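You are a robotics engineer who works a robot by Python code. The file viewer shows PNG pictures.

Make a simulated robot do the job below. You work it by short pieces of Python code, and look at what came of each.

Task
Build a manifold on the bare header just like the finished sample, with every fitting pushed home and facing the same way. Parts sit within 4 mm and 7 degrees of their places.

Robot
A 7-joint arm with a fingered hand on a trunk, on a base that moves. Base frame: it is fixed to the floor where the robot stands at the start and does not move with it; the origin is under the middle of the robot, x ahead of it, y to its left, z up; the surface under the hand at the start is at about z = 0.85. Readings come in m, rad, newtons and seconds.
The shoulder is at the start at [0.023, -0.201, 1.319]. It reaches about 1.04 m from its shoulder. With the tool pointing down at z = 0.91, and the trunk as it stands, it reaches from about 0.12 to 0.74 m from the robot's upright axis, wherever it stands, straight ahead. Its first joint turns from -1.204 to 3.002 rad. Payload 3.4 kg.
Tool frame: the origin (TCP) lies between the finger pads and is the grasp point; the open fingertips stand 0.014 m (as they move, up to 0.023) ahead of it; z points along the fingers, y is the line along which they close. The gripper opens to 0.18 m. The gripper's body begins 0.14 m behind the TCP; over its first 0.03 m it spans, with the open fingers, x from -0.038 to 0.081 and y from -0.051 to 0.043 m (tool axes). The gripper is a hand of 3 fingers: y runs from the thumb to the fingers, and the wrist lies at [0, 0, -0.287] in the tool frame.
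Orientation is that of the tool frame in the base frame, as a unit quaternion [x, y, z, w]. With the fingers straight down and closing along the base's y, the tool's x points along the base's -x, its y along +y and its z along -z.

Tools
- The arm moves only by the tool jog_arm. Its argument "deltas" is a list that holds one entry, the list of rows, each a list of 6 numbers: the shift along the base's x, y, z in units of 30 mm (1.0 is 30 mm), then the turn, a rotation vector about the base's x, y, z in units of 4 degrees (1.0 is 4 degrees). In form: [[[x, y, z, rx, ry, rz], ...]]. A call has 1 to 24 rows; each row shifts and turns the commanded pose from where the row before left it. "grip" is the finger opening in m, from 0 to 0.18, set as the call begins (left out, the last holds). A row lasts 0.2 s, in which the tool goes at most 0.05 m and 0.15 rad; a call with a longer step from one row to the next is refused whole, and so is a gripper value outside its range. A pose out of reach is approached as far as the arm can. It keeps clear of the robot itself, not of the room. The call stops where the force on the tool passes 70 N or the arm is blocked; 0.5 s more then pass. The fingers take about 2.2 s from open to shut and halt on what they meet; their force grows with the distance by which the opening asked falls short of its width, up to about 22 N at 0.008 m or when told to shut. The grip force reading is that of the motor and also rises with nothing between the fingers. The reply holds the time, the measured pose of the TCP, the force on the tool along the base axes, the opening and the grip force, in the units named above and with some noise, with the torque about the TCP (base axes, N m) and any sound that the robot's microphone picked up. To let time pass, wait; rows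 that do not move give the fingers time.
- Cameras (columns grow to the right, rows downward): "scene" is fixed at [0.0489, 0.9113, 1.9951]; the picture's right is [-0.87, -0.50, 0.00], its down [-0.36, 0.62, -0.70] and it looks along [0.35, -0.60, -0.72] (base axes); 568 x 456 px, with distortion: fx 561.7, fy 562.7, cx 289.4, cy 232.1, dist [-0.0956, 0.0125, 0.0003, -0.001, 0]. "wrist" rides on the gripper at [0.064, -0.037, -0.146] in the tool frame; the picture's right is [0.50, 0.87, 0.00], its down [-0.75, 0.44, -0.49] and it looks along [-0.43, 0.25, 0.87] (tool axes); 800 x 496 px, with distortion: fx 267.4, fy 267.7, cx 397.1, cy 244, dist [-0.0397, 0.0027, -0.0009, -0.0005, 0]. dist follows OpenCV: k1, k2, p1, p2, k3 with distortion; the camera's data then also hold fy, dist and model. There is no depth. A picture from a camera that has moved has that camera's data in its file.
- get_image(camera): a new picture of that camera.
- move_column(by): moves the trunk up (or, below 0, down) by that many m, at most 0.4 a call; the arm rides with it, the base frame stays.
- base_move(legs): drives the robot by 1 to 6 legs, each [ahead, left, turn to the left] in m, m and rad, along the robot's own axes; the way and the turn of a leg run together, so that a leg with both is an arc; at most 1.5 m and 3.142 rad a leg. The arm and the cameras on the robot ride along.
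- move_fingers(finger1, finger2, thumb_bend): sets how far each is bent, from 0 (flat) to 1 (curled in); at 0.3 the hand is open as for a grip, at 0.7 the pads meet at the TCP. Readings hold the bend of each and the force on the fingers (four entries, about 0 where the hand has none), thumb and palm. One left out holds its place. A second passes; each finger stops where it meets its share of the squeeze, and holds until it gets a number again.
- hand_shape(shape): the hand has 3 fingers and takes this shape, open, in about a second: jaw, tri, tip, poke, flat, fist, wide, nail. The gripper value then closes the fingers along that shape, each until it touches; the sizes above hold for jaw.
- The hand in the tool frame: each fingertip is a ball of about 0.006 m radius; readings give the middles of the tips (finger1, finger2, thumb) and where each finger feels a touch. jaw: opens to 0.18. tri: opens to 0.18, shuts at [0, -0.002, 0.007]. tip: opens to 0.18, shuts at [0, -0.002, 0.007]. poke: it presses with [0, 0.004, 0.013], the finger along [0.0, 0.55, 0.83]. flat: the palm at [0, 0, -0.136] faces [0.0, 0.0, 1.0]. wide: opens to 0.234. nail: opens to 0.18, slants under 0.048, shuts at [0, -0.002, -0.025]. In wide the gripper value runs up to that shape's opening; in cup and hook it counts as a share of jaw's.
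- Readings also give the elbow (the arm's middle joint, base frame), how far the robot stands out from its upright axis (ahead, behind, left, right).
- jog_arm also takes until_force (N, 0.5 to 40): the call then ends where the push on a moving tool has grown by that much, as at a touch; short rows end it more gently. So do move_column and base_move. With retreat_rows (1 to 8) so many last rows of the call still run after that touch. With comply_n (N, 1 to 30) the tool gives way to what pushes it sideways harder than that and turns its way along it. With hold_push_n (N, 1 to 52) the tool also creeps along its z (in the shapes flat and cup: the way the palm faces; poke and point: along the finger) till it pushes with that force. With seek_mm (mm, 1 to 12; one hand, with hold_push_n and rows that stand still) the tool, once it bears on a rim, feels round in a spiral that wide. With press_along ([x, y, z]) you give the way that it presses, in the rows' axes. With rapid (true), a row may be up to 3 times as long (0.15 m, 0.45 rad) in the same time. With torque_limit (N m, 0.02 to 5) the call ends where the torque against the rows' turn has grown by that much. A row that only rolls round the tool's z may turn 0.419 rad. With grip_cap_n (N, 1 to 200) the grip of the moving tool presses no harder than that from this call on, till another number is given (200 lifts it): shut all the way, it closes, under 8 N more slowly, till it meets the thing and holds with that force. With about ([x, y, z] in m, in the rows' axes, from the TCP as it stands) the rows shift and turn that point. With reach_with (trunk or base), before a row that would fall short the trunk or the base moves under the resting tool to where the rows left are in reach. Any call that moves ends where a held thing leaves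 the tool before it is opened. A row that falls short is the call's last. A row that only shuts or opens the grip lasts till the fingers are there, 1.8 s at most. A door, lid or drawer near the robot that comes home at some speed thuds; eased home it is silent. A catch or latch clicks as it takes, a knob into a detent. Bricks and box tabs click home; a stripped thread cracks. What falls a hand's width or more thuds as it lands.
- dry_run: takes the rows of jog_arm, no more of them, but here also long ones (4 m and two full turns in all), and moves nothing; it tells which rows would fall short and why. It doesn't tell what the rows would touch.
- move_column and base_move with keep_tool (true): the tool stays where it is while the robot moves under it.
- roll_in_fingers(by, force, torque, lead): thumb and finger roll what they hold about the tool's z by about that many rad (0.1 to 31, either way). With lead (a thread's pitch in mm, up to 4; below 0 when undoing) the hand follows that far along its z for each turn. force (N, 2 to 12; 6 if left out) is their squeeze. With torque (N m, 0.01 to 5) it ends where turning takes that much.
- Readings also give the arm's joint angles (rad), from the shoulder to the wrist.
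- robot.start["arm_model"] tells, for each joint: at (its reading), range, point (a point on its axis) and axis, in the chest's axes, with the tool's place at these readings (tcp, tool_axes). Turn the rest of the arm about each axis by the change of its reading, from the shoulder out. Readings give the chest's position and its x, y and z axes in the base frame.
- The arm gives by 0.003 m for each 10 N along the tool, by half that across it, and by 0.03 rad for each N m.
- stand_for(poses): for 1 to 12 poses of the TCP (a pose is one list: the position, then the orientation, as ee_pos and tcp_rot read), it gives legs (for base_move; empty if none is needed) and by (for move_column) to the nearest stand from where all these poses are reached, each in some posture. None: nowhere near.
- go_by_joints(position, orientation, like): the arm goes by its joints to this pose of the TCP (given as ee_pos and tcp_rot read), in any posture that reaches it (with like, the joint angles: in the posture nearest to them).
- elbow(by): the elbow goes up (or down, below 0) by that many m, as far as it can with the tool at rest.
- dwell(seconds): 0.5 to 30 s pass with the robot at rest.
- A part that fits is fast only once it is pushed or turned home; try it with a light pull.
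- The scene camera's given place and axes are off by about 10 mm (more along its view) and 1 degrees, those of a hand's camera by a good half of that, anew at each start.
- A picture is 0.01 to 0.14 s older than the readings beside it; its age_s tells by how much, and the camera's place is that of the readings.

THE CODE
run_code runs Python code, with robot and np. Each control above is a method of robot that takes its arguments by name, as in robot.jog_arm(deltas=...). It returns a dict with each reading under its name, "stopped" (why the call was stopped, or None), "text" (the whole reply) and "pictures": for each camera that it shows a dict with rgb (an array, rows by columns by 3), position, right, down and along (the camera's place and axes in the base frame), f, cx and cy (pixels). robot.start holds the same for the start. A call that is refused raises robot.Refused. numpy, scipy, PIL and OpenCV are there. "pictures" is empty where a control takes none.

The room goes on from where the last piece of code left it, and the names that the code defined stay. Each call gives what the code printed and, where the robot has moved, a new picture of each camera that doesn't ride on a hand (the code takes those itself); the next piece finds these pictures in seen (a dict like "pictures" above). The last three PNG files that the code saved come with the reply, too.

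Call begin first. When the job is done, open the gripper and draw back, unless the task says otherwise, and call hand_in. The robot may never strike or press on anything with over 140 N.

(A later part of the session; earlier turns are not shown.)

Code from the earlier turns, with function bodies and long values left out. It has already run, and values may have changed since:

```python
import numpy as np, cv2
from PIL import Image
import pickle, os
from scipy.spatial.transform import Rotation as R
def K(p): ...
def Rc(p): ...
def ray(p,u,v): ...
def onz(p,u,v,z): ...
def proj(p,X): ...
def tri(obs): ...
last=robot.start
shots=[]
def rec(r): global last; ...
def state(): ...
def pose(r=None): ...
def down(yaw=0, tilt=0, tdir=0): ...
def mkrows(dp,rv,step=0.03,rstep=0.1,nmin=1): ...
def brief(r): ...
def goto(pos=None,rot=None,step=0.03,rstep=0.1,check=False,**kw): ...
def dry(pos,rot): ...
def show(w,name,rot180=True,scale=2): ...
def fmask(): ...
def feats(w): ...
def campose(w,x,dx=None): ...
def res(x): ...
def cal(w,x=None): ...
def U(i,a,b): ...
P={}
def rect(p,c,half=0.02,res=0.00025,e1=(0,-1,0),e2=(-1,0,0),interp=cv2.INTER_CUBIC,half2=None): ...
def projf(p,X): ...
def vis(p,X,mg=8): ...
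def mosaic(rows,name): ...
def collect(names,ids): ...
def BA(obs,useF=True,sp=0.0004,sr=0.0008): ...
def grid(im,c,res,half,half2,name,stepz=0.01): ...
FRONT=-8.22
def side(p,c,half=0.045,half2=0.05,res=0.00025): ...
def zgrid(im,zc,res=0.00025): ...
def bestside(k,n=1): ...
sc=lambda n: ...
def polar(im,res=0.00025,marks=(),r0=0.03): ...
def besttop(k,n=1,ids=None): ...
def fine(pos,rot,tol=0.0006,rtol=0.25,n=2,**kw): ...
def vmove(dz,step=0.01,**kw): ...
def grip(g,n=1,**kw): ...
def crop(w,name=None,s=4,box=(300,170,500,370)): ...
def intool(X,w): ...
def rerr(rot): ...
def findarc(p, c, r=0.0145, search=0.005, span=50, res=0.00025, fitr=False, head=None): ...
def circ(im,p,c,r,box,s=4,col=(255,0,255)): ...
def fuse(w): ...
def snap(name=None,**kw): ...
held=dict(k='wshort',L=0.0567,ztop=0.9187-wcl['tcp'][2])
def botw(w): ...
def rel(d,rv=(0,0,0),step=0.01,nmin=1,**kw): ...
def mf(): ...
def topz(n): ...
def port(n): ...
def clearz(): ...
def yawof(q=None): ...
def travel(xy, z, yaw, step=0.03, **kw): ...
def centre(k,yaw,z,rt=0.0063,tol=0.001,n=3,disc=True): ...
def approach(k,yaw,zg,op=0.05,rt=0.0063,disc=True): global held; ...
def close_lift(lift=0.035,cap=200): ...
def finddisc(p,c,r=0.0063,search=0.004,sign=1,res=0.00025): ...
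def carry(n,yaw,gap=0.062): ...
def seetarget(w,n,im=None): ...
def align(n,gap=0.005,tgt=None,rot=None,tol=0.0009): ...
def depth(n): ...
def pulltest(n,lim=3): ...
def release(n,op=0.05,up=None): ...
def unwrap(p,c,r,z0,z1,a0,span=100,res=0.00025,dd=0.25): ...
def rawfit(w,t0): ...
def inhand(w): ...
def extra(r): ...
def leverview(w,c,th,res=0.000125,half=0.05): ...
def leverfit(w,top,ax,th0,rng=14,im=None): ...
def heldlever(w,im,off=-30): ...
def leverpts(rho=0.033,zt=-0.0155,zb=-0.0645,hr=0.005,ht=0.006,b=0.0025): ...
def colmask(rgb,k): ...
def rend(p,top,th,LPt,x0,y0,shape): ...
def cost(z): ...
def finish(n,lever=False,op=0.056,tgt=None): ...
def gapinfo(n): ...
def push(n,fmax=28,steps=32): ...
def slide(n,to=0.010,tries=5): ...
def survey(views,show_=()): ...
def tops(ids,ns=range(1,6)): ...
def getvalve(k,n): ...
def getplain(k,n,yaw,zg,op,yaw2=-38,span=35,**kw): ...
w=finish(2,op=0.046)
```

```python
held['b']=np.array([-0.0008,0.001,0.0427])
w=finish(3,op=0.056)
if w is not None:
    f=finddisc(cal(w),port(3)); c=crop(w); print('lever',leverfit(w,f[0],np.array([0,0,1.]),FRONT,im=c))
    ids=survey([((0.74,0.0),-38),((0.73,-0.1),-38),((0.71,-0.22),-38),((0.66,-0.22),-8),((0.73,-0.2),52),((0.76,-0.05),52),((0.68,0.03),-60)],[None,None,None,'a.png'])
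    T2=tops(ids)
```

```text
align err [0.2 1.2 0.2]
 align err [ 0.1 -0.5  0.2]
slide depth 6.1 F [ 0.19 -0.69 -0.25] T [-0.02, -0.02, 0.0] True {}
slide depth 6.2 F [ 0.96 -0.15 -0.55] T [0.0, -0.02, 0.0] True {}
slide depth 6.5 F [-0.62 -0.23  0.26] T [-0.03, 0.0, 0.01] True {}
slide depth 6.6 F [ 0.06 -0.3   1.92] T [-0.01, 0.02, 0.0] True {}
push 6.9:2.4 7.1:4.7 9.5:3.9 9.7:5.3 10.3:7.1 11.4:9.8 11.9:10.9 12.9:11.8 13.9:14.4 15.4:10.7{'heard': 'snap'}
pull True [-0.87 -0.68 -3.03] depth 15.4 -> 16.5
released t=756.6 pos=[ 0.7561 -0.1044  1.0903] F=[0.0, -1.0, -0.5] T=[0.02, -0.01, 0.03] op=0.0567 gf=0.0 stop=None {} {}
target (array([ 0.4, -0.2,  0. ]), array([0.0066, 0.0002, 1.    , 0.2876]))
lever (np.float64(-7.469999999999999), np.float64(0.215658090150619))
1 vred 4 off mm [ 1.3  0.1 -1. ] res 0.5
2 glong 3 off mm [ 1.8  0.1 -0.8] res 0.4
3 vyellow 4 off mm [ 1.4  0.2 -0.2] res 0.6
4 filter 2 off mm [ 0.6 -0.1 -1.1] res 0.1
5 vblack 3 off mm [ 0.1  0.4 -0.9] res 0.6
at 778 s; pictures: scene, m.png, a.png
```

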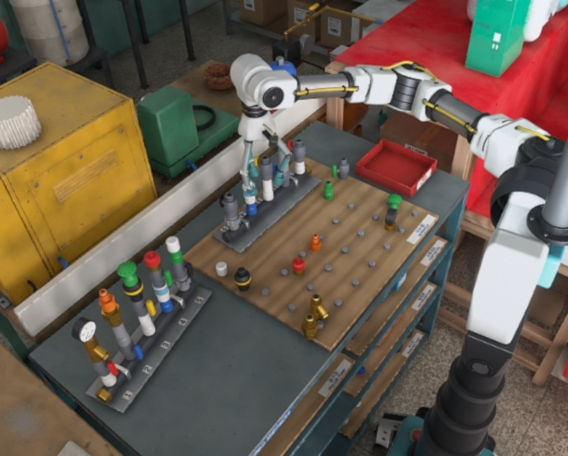

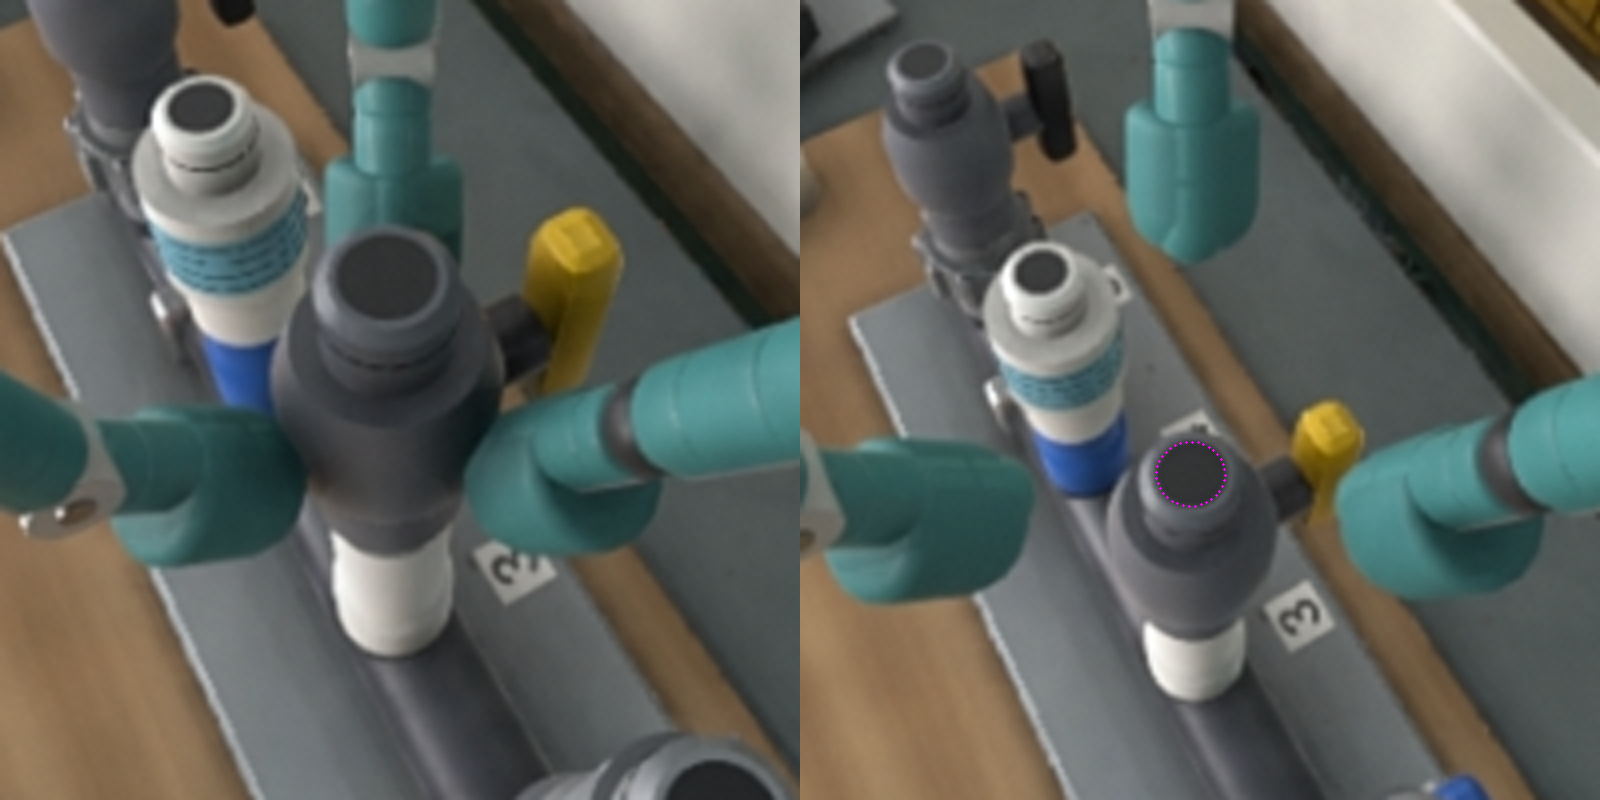

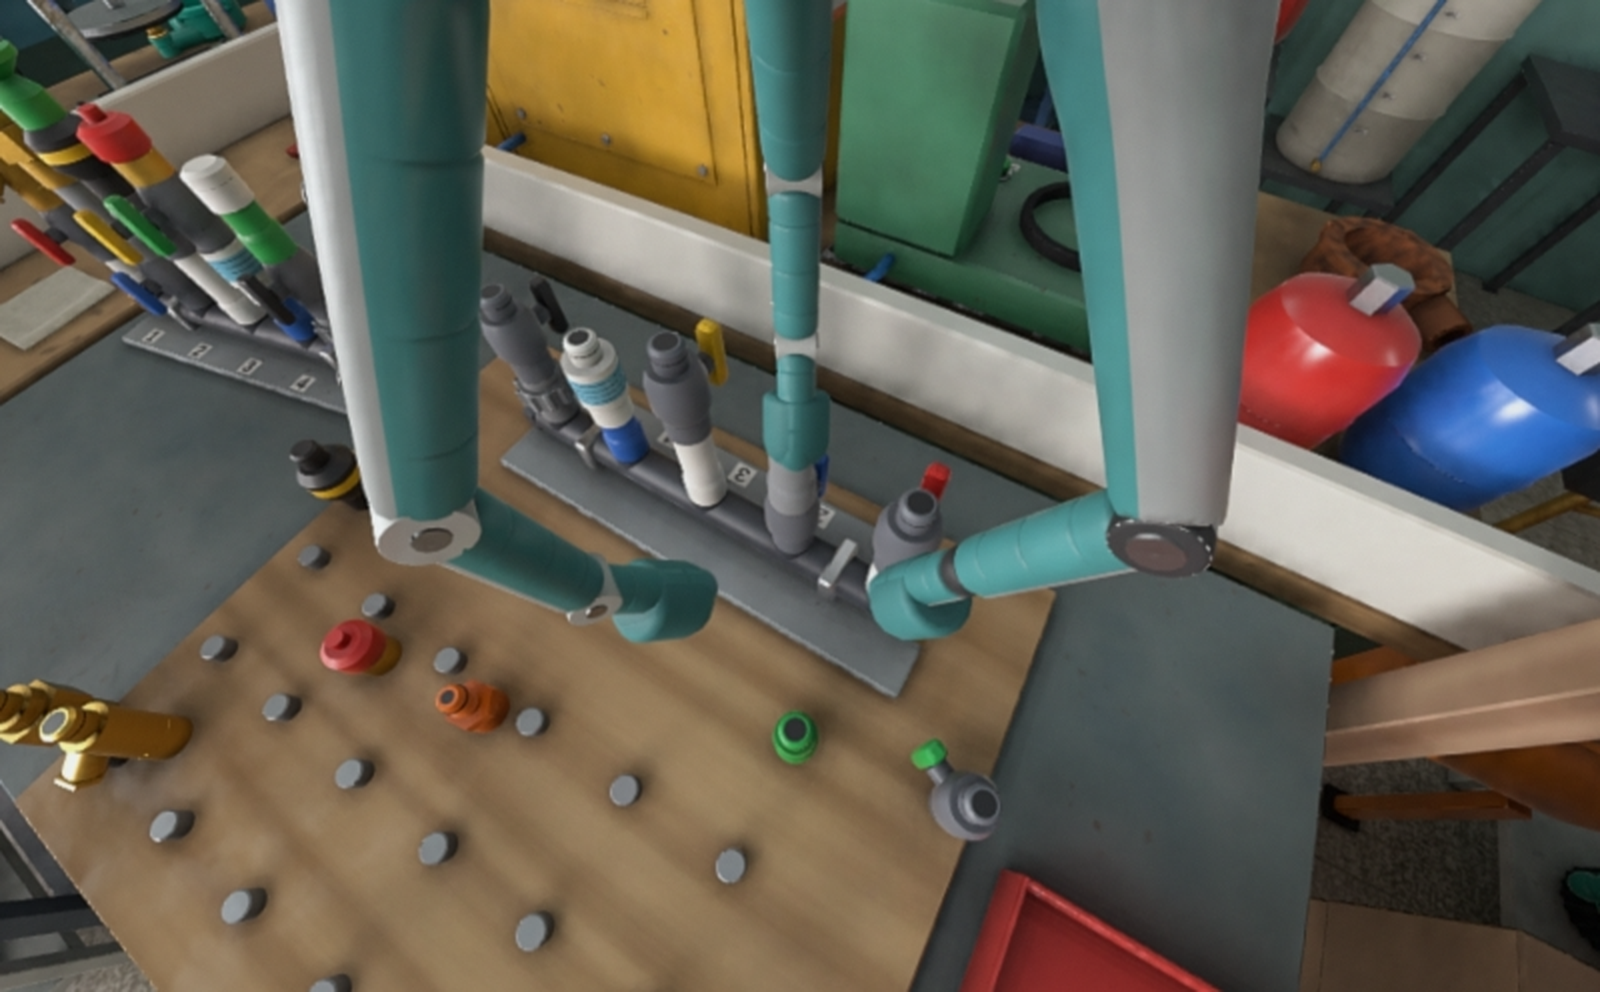

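```python
OFF={n:(T2[n]-port(n))[:2]*0.7 for n in T2}
def port(n): return np.r_[P['h%d'%n][:2]+OFF[n],topz(n)]
f=getplain('gcoup',5,22,0.038,0.046,span=40)
```

```text
centre err [-0.3  0.5  1. ] [0.2 0.2 0.1]
 centre err [-0.1  1.6  0.2] [0.2 0.2 0.1]
 centre err [-1.   0.8 -1.4] [0.1 0.2 0.1]
 centre err [-0.2 -0.1  0.5] [ 0.1  0.2 -0.5]
closed t=791.1 pos=[ 0.626  -0.2301  0.8993] F=[-0.2, 0.3, 0.2] T=[0.03, 0.0, -0.01] op=0.0205 gf=15.2 stop=None [17.2, 17.0, 0.0, 0.1, 17.9, 0.0] {}
lift t=792.9 pos=[ 0.6262 -0.2312  0.9196] F=[0.1, -0.1, 0.0] T=[0.0, -0.03, -0.04] op=0.0206 gf=15.9 stop=None {}
t=794.3 pos=[ 0.6267 -0.2311  0.9352] F=[-0.4, 0.7, 0.2] T=[0.0, -0.02, -0.02] op=0.0206 gf=15.5 stop=None [15.0, 14.2, 0.1, 0.0, 14.0, 0.0] [-0.2, -0.19, -0.39] {}
bias [ 0.0483 -0.2628  0.0006]
top [ -0.8   4.6 -19.2] r 6.48 bot [-0.9  2.5 37.5] q [0.07 0.16 1.   0.38] tilt xy deg [-1.  2.]
top [ -0.8   3.3 -19.2] r 6.58 bot [-0.5  2.9 37.5] q [0.06 0.35 0.95 0.32] tilt xy deg [0.5 0.1]
target (array([ 0.3, -0. ,  0. ]), array([0.0066, 0.0002, 1.    , 0.2875]))
at 802 s; pictures: scene, m.png
```

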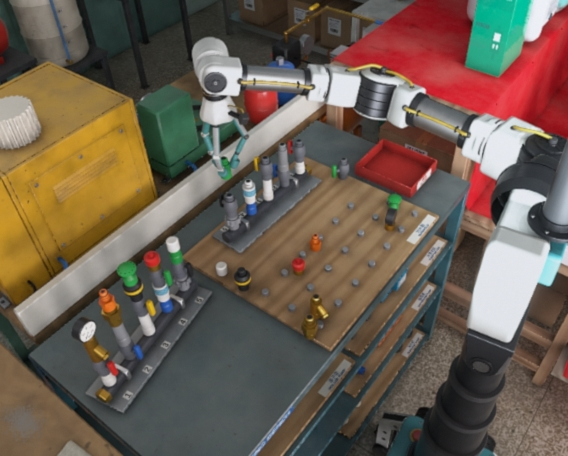

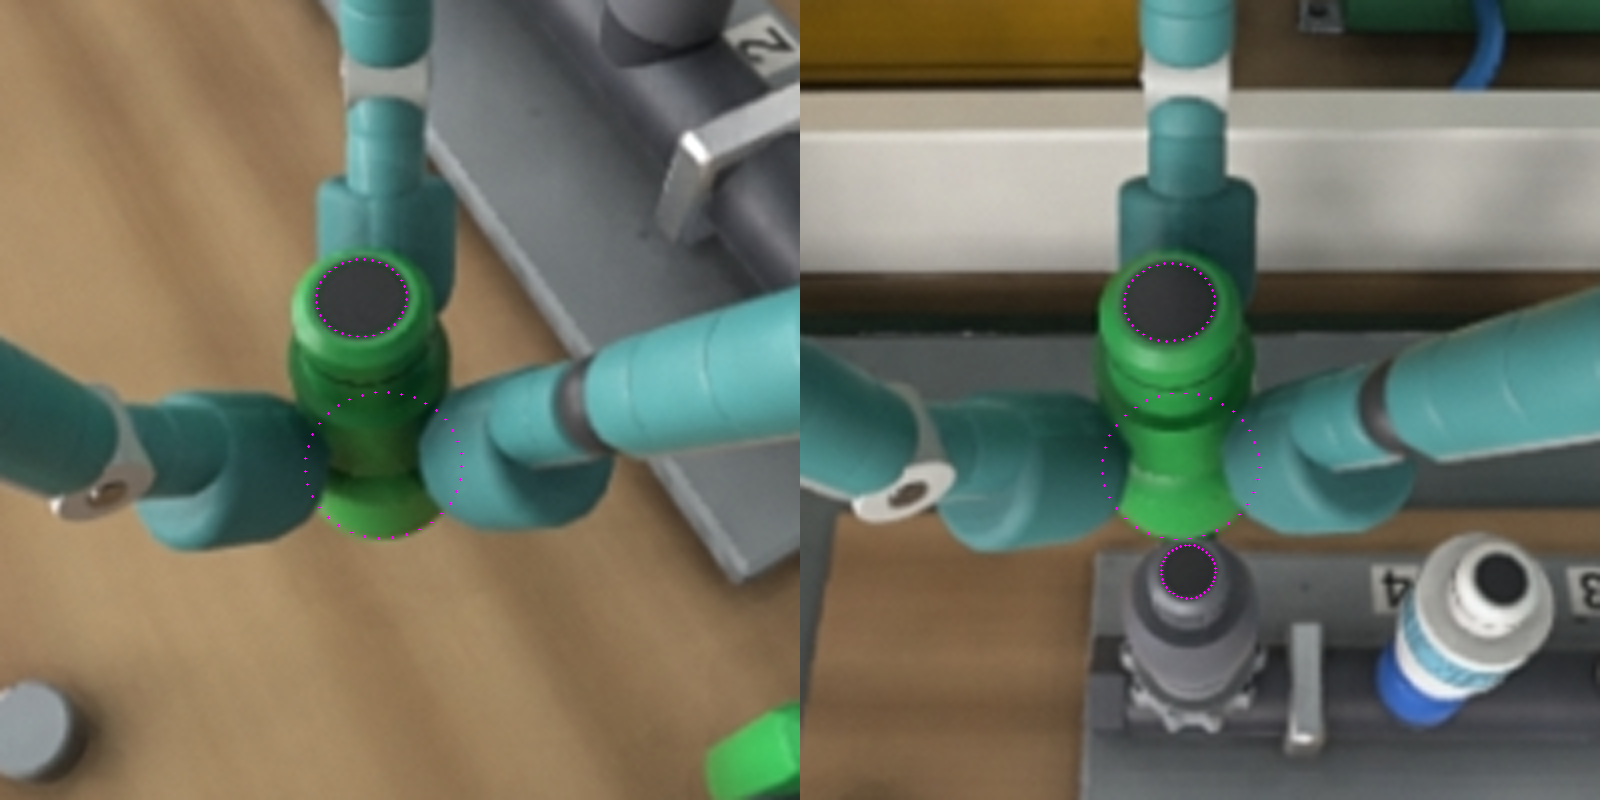

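```python
w=finish(5,op=0.046)
if w is not None:
    os.replace('m.png','a.png')
    print(dry([0.629,-0.337,1.1],down(88.8)))
    f=getvalve('vgreen',4)
```

```text
align err [-0.4 -0.5 -1.3]
slide depth 11.4 F [-0.2  -0.12  0.16] T [0.0, -0.01, 0.01] False {}
push 12.3:-0.5 14.3:0.1 15.1:0.1 16.3:2.7 16.4:4.7{'heard': 'snap'} 16.5:6.2 16.7:8.0
pull True [-0.31  0.49 -3.18] depth 16.7 -> 16.2
released t=827.5 pos=[0.7749 0.0417 1.1051] F=[0.3, -0.1, -0.4] T=[-0.01, -0.04, -0.02] op=0.0468 gf=0.1 stop=None {} {}
target (array([-1.3,  0.1,  0. ]), array([0.0065, 0.0001, 1.    , 0.3283]))
every row is in reach
fingertips at the last pose, as now bent (base frame): [[0.614, -0.361, 1.093], [0.615, -0.31, 1.093], [0.658, -0.337, 1.093]]
 centre err [ 1.9  0.3 -0. ] [ 0.1 -0.1 -0.4]
 centre err [ 0.4  0.2 -0.1] [ 0.1 -0.  -0.4]
 centre err [-0.3 -0.2  1.3] [ 0.1 -0.1 -0.4]
pre lever (np.float64(57.05), np.float64(0.26447263795531195))
closed t=843.7 pos=[ 0.6288 -0.3366  0.9041] F=[0.8, 0.7, -0.1] T=[-0.01, 0.01, -0.04] op=0.0323 gf=15.2 stop=None [14.2, 13.8, 0.0, 0.0, 14.7, 0.0] {}
lift t=845.6 pos=[ 0.6276 -0.3371  0.9242] F=[1.0, -0.9, -0.3] T=[0.01, 0.02, 0.0] op=0.0328 gf=15.2 stop=None {}
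t=847.0 pos=[ 0.6278 -0.3381  0.939 ] F=[-0.9, 0.0, -0.8] T=[-0.01, 0.01, 0.01] op=0.0328 gf=15.6 stop=None [14.6, 14.2, 0.1, 0.0, 14.8, 0.1] [-0.24, 0.15, -0.31] {}
bias [-3.9248  2.2206 -0.0026]
top [  0.    0.6 -28.1] r 6.73 bot [ 3.7 -2.2 41.7] q [0.1  0.07 1.   0.42] tilt xy deg [-2.3  3.2]
lever 57.9 score 0.24 off -31.2
top [  0.1   1.3 -28.1] r 6.7 bot [ 4.1 -1.8 41.7] q [0.29 0.27 0.98 0.42] tilt xy deg [2.2 3.6]
lever -7.0 score 0.18 off -29.2
target (array([0.1, 0.3, 0. ]), array([0.0061, 0.0001, 1.    , 0.3981]))
at 856 s; pictures: scene, a.png, m.png
```

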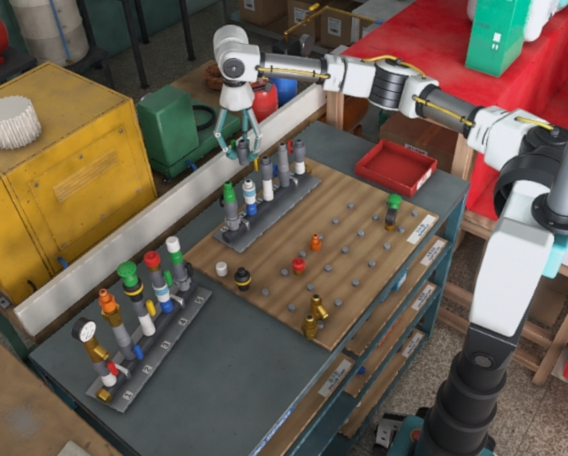

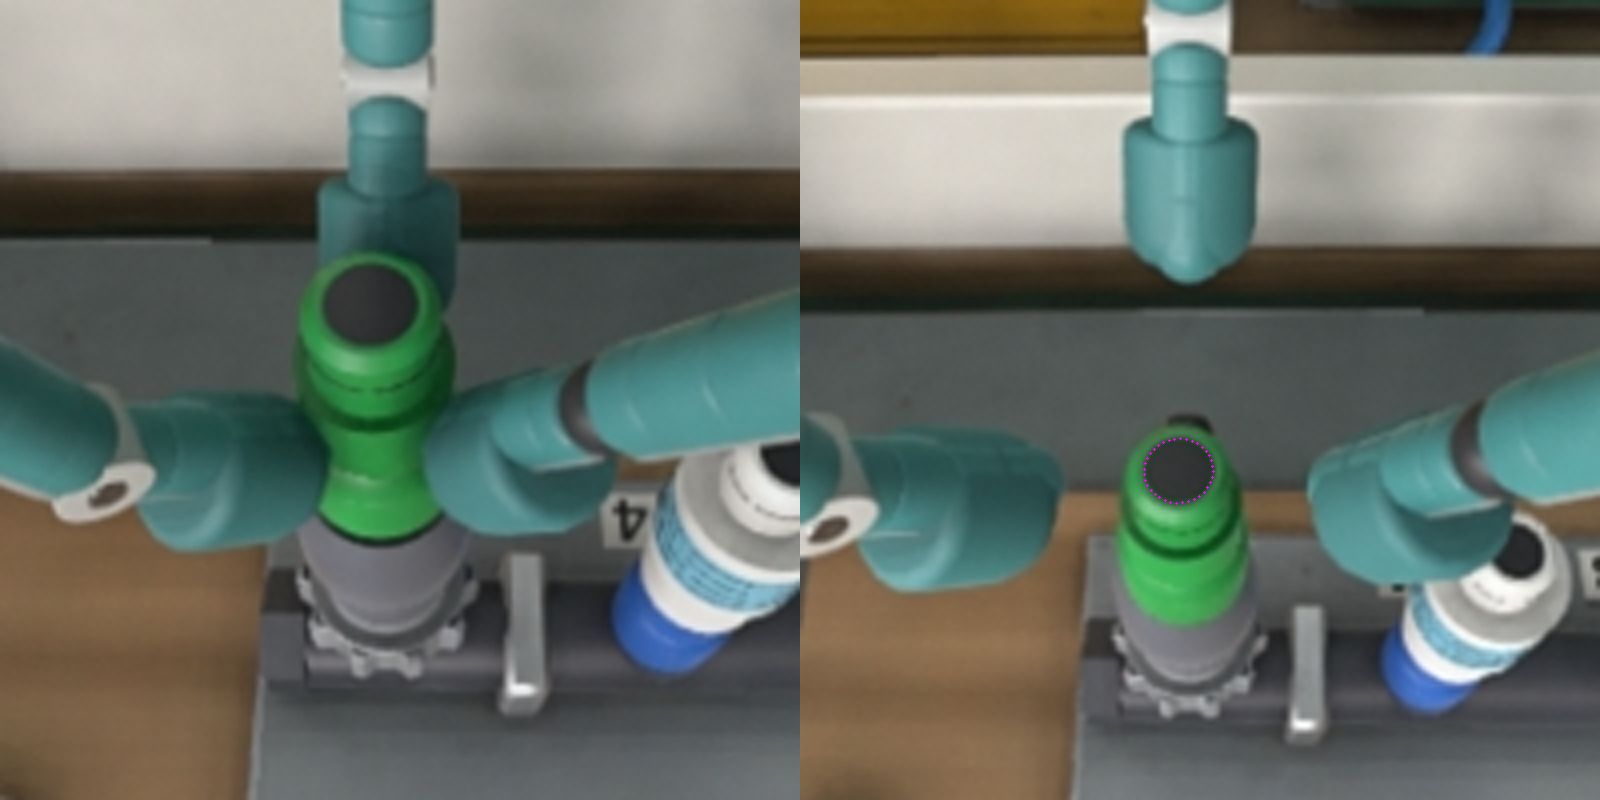

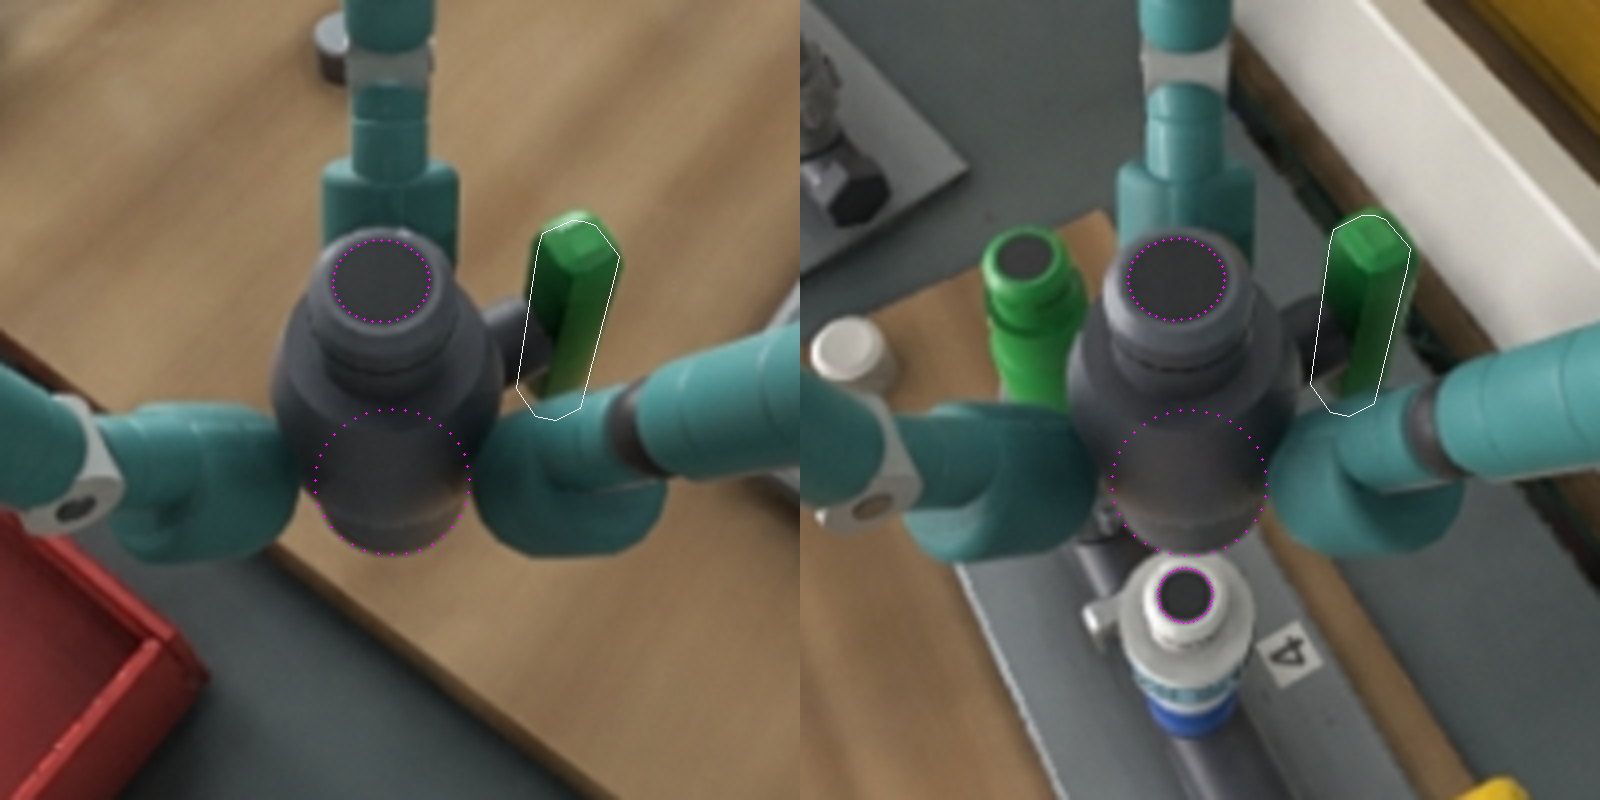

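```python
held['bias']=np.array([0.0003,-0.00045,0])
w=snap(); c=inhand(w); th=heldlever(w,c)
print('yaw',yawof())
Image.fromarray(c).save('a.png')
if abs(th+0.8-FRONT)<2.5:
    w=finish(4,op=0.056)
    if w is not None:
        f=finddisc(cal(w),port(4)); c=crop(w); print('lever',leverfit(w,f[0],np.array([0,0,1.]),FRONT,im=c))
```

```text
top [  0.1   1.3 -28.1] r 6.69 bot [-0.2  0.8 41.7] q [0.29 0.21 0.95 0.42] tilt xy deg [-0.3  0.3]
lever -9.0 score 0.27 off -31.2
yaw 22.26024387466403
 align err [ 1.4 -0.2 -0.8]
 align err [-0.   0.8  0.7]
slide depth 5.9 F [-0.02  1.38  0.6 ] T [0.08, -0.03, 0.0] True {}
slide depth 6.6 F [0.42 0.64 1.88] T [-0.02, -0.05, 0.05] True {}
push 6.6:2.7 6.8:4.9 9.3:3.2 10.1:5.8 10.6:7.0 11.4:8.4 12.2:10.4 12.7:12.5 13.2:13.7 13.3:15.1 17.8:11.5{'heard': 'snap'}
pull True [-0.38  1.96 -3.25] depth 17.8 -> 15.7
released t=897.8 pos=[ 0.7669 -0.0305  1.1136] F=[-0.2, 0.3, -0.2] T=[-0.03, -0.02, -0.01] op=0.0557 gf=0.1 stop=None {} {}
target (array([-0.3,  0.5,  0. ]), array([0.0065, 0.0002, 1.    , 0.286 ]))
lever (np.float64(-8.969999999999999), np.float64(0.18150964026408128))
at 898 s; pictures: scene, a.png, m.png
```

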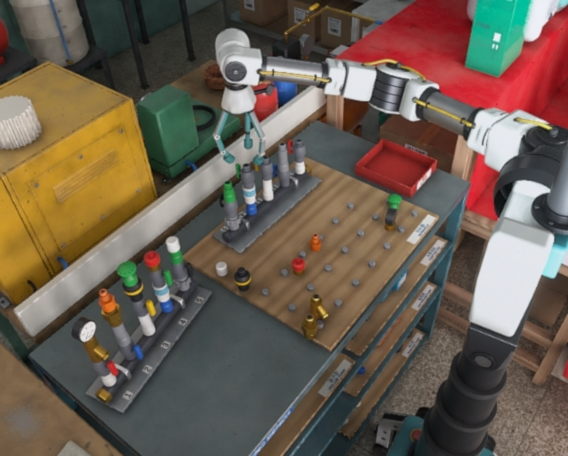

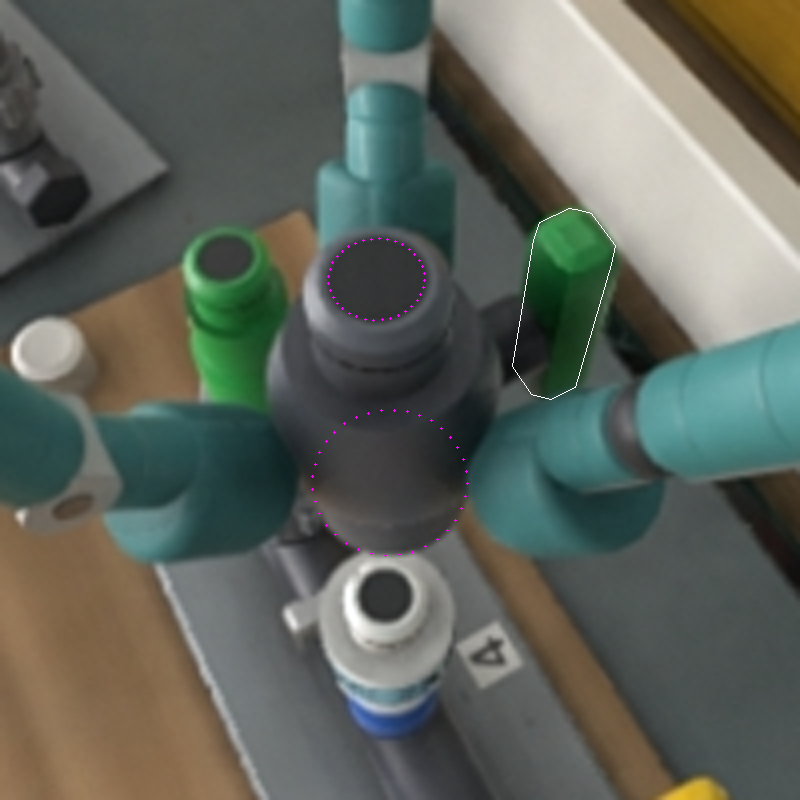

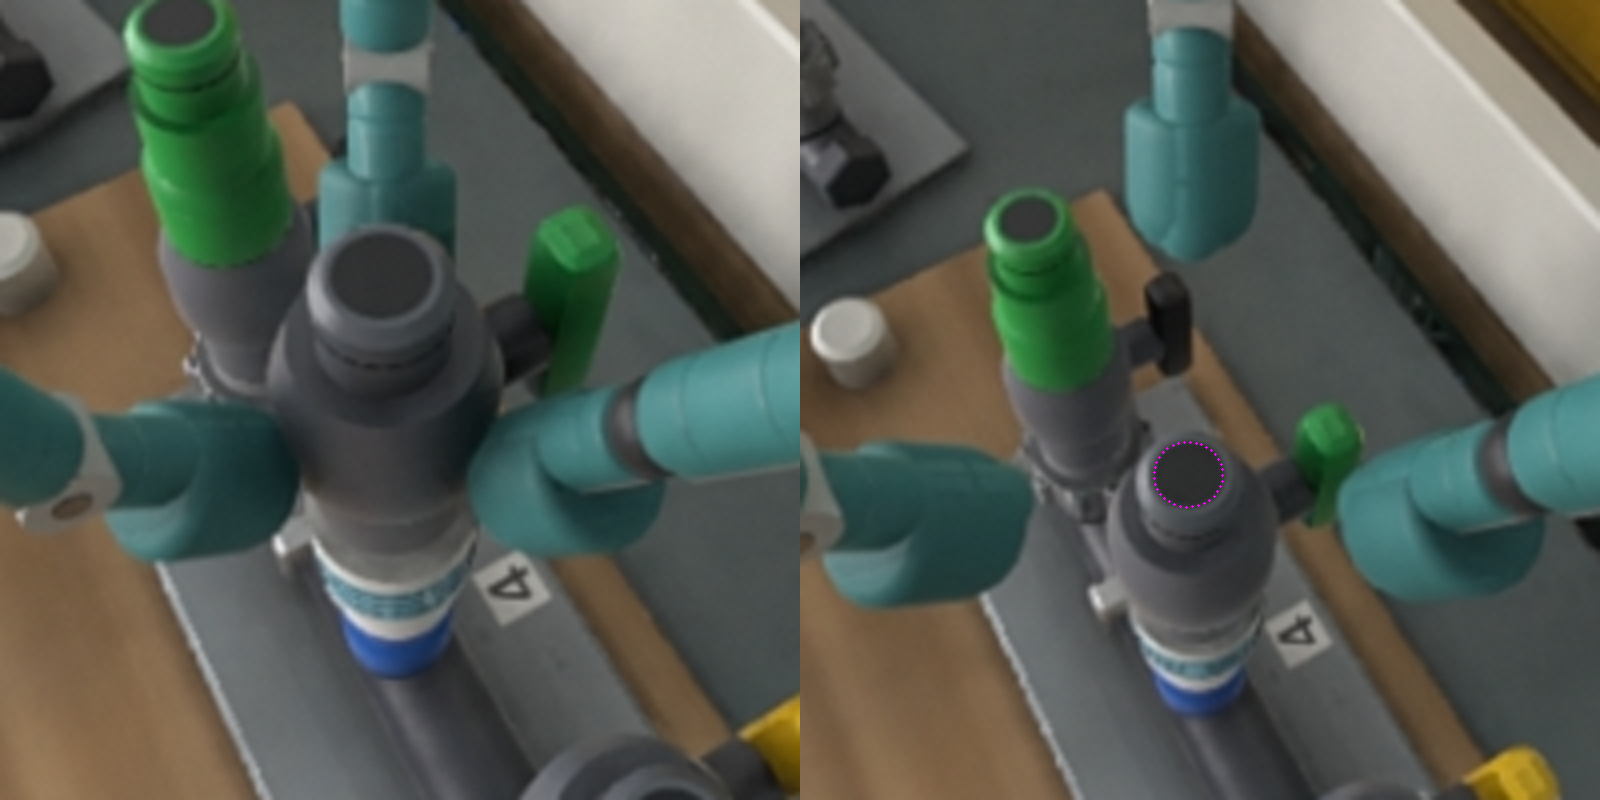

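```python
a=approach('hex',-46,0.068,op=0.042)
wp=held['wpre']; t=finddisc(cal(wp),P['hex'])[0]
mosaic([[a,polar(rect(cal(wp),t-[0,0,0.0237],0.04,res=0.0001),marks=[34+60*i for i in range(6)])]],'m.png')
```

```text
centre err [ 0.3 -0.2 -0.4] [ 0.  -0.2  0.3]
 centre err [-1.   0.   2.5] [ 0.  -0.2  0.3]
 centre err [ 0.7  0.3 -0.2] [-0.1 -0.2 -0.2]
at 910 s; pictures: scene, m.png
```

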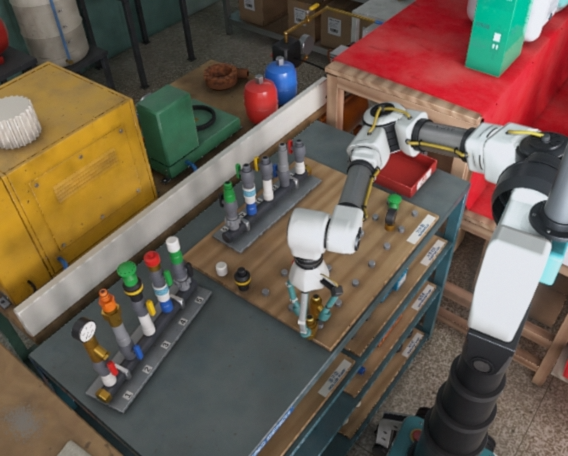

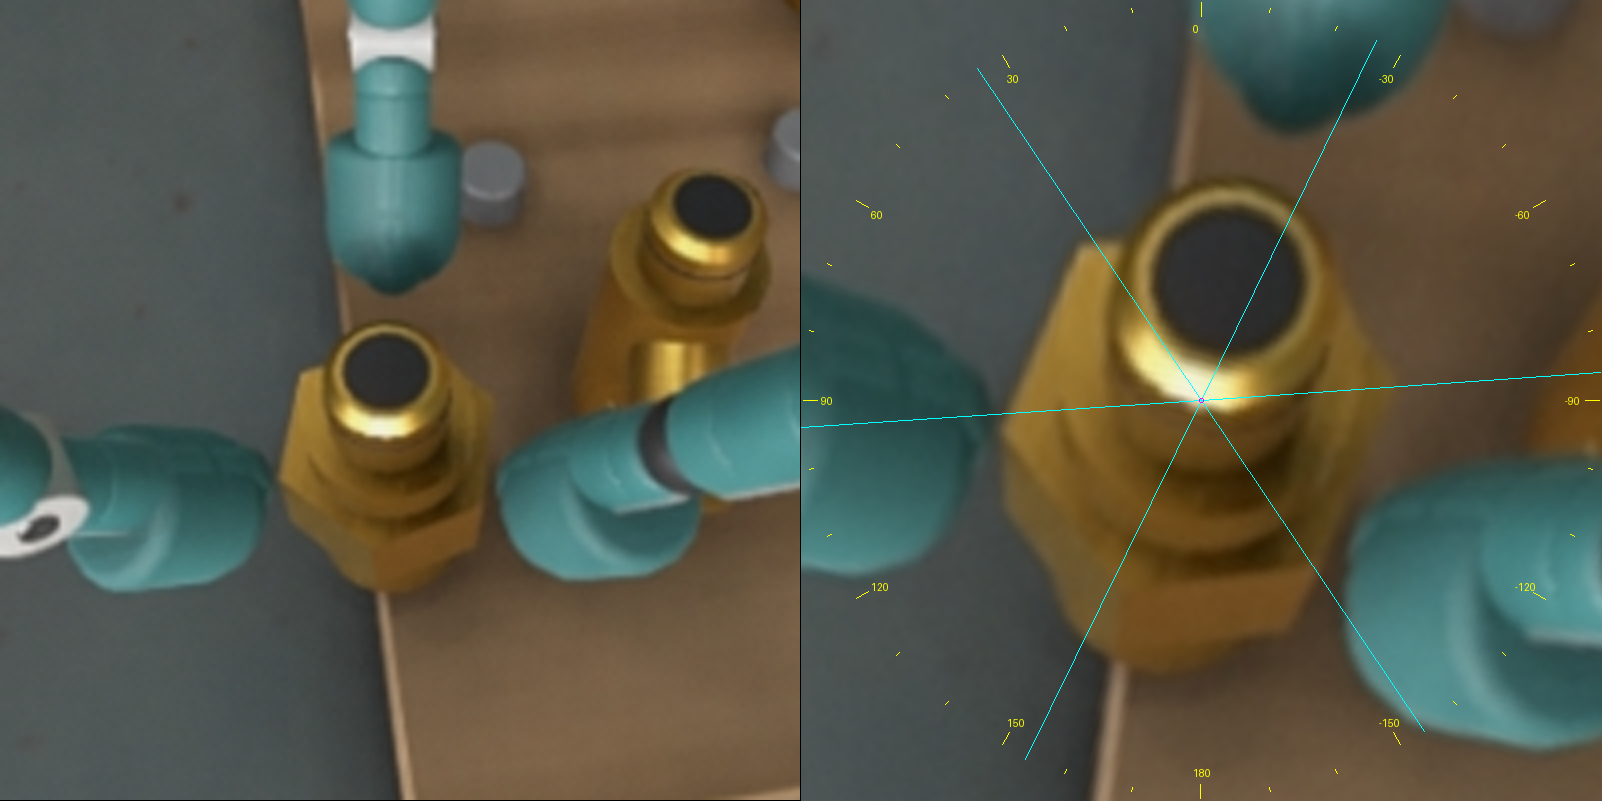

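```python
w=close_lift(); held['span']=35
b=inhand(w)
q=R.from_quat(w['quat']); t=w['tcp']+q.apply(held['t'])
mosaic([[b,polar(rect(cal(w),t-held['ax']*0.0237,0.04,res=0.0001),marks=[36+60*i for i in range(6)])]],'m.png')
```

```text
closed t=911.4 pos=[0.4369 0.2296 0.9317] F=[1.0, 1.1, 2.9] T=[0.06, -0.14, 0.01] op=0.0137 gf=22.1 stop=None [23.0, 24.7, 0.0, 0.0, 21.8, 0.0] {}
lift t=913.2 pos=[0.4363 0.228  0.95  ] F=[0.4, 0.4, -1.9] T=[0.02, 0.02, 0.01] op=0.0139 gf=22.1 stop=None {}
t=914.6 pos=[0.437  0.2293 0.9648] F=[0.0, 0.0, -1.5] T=[-0.01, 0.03, 0.02] op=0.0139 gf=21.9 stop=None [22.1, 23.5, 0.0, 0.0, 23.2, 0.0] [0.11, 0.04, -1.45] {}
bias [0.3482 0.0298 0.0013]
top [ 0.5  1.8 -1.3] r 6.36 bot [-0.8 -2.2 68.3] q [0.12 0.35 0.93 0.2 ] tilt xy deg [1.9 3. ]
at 915 s; pictures: scene, m.png
```

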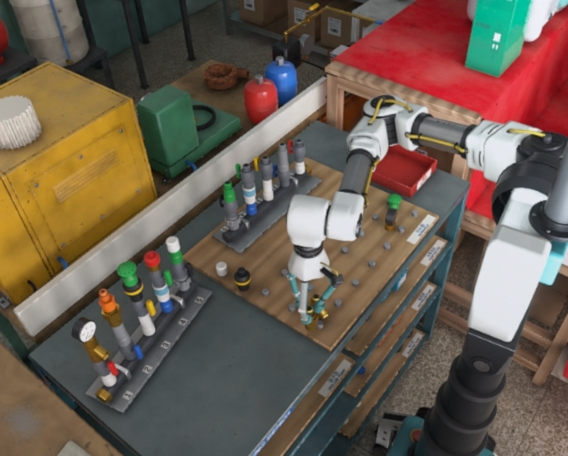

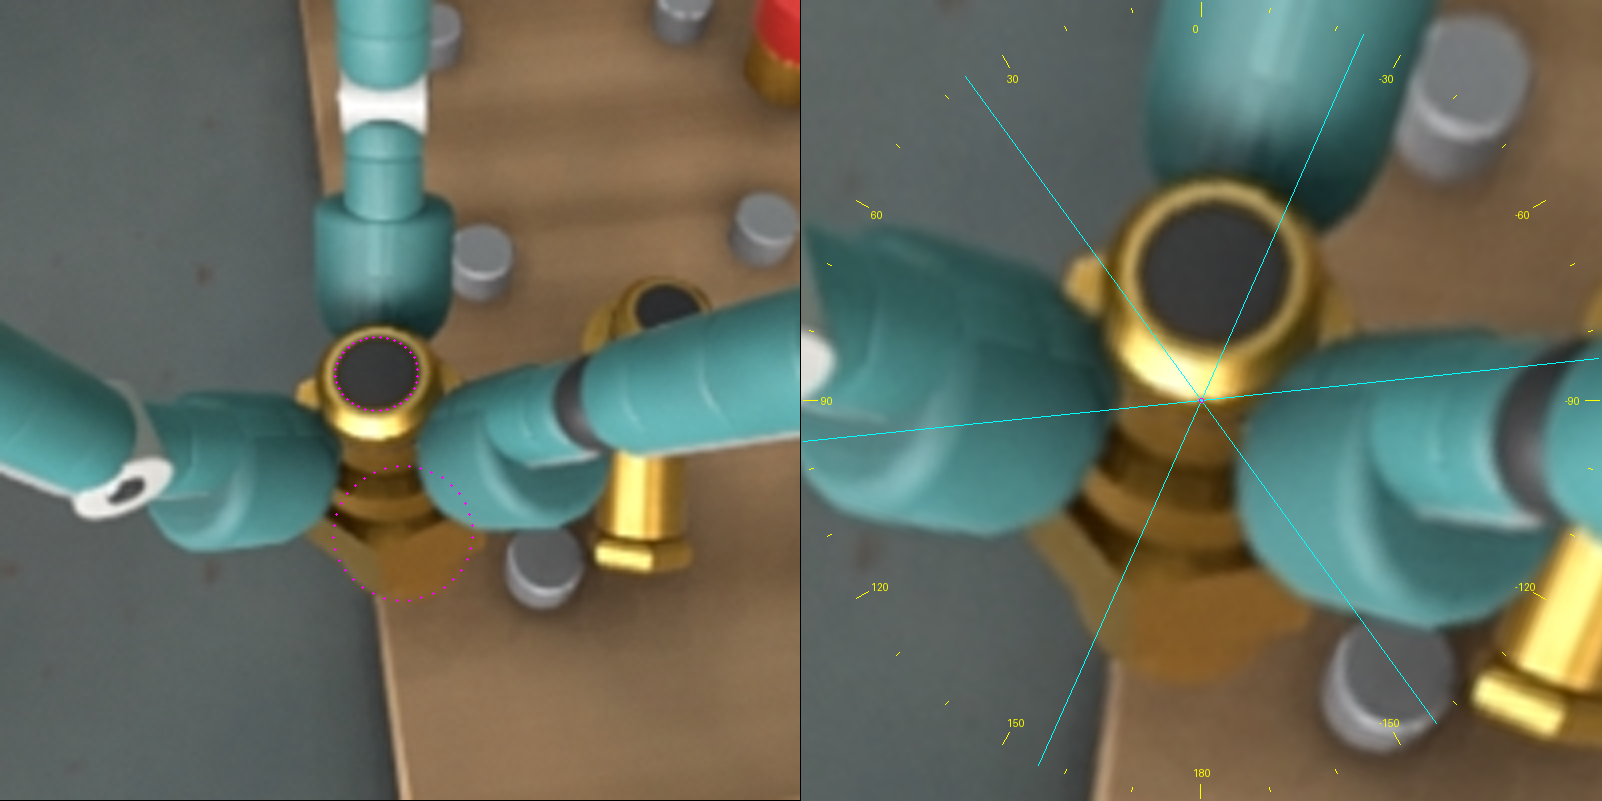

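```python
w=carry(2,-30); c=inhand(w); f=seetarget(w,2,c)
q=R.from_quat(w['quat']); t=w['tcp']+q.apply(held['t'])
mosaic([[c,polar(rect(cal(w),t-held['ax']*0.0237,0.04,res=0.0001),marks=[FRONT+60*i for i in range(6)])]],'m.png')
```

```text
top [ 1.   4.  -1.3] r 6.23 bot [ 1.1 -3.1 68.2] q [0.2  0.54 0.54 0.22] tilt xy deg [3.  4.8]
target (array([0.7, 0.5, 0. ]), array([0.0061, 0.0002, 0.7917, 0.1889]))
at 926 s; pictures: scene, m.png
```

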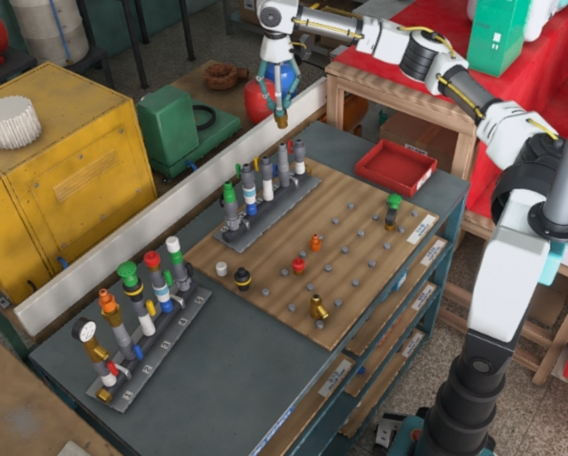

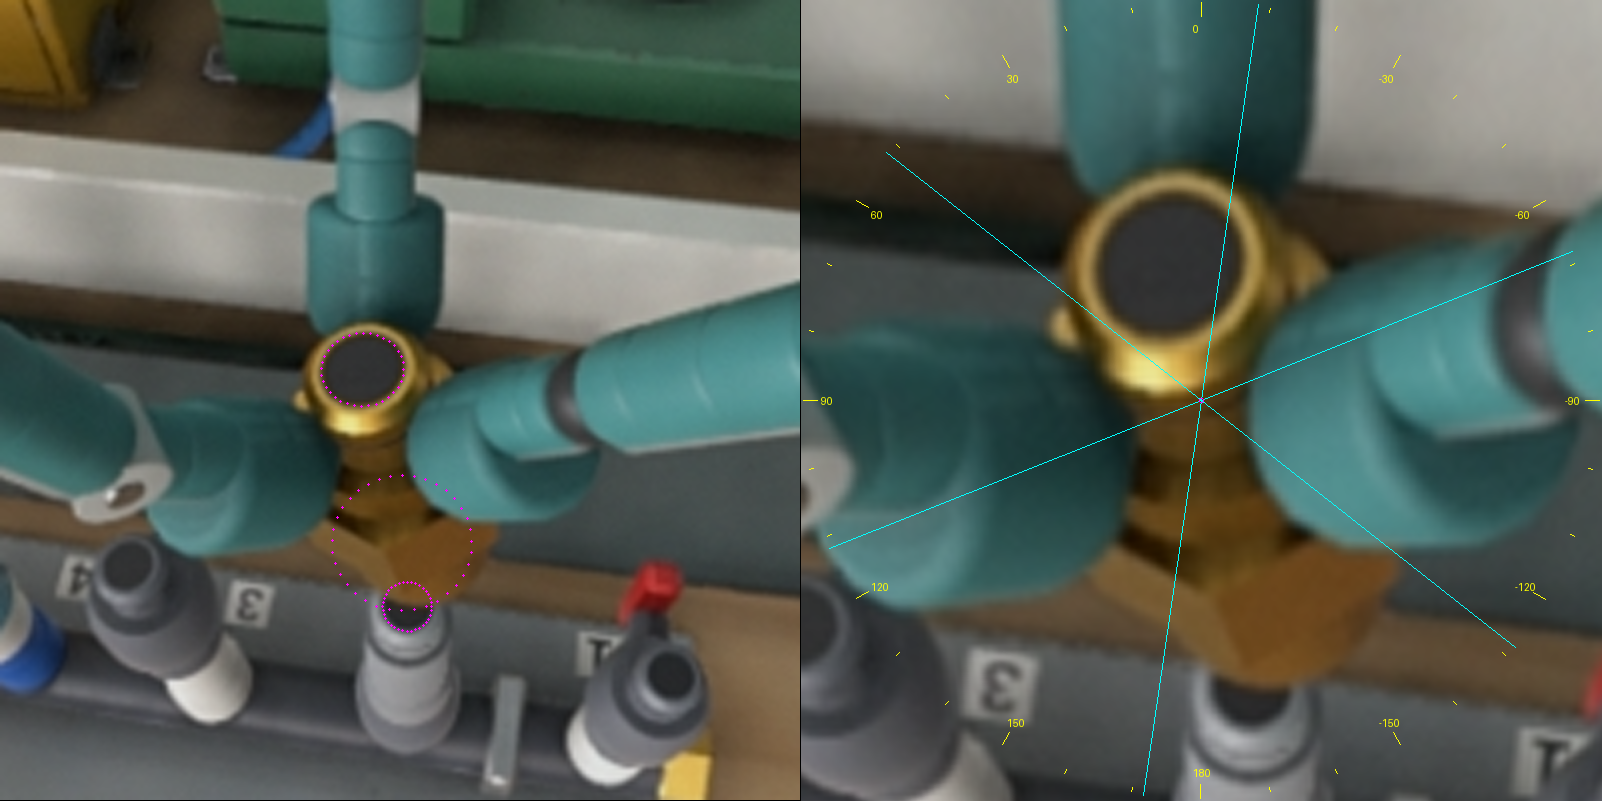

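```python
print(last['fingertips'],last['finger forces'],last['opening'])
p0=pose()[0]
goto([0.615,-0.175,p0[2]],down(-30),step=0.025)
goto([0.615,-0.175,0.945],down(-30),step=0.025)
w=snap(); c=inhand(w); print(last['fingertips'],last['finger forces'],last['opening'])
r=vmove(-0.02,step=0.002,until_force=2.5); print(brief(r),extra(r)); print(mf())
w=snap(); d=inhand(w)
mosaic([[c,d]],'m.png')
```

```text
[[0.0145, 0.0072, 0.0089], [-0.0112, 0.0102, 0.0083], [0.0, -0.0099, 0.0051]] [21.9, 20.9, 0.0, 0.0, 26.2, 0.0] 0.0144
top [ 0.7  4.2 -1.3] r 6.19 bot [ 0.7 -2.6 68.3] q [0.24 0.55 0.56 0.14] tilt xy deg [2.7 5.2]
[[0.0145, 0.0072, 0.0089], [-0.0119, 0.0092, 0.0073], [0.0, -0.0099, 0.0051]] [21.4, 21.0, 0.0, 0.1, 25.9, 0.1] 0.0145
t=933.1 pos=[ 0.6145 -0.1762  0.932 ] F=[0.3, -0.2, -0.7] T=[0.0, -0.04, 0.0] op=0.0145 gf=22.3 stop=stopped in row 9: the force on the tool changed by as much as was asked; the commanded pose now lies on the row's line, as far along as the tool got {}
[ 0.05  0.15 -0.92]
top [ 0.7  4.5 -1.3] r 6.2 bot [ 1.2  1.9 68.3] q [0.24 0.5  0.85 0.16] tilt xy deg [1.4 1.8]
at 934 s; pictures: scene, m.png
```

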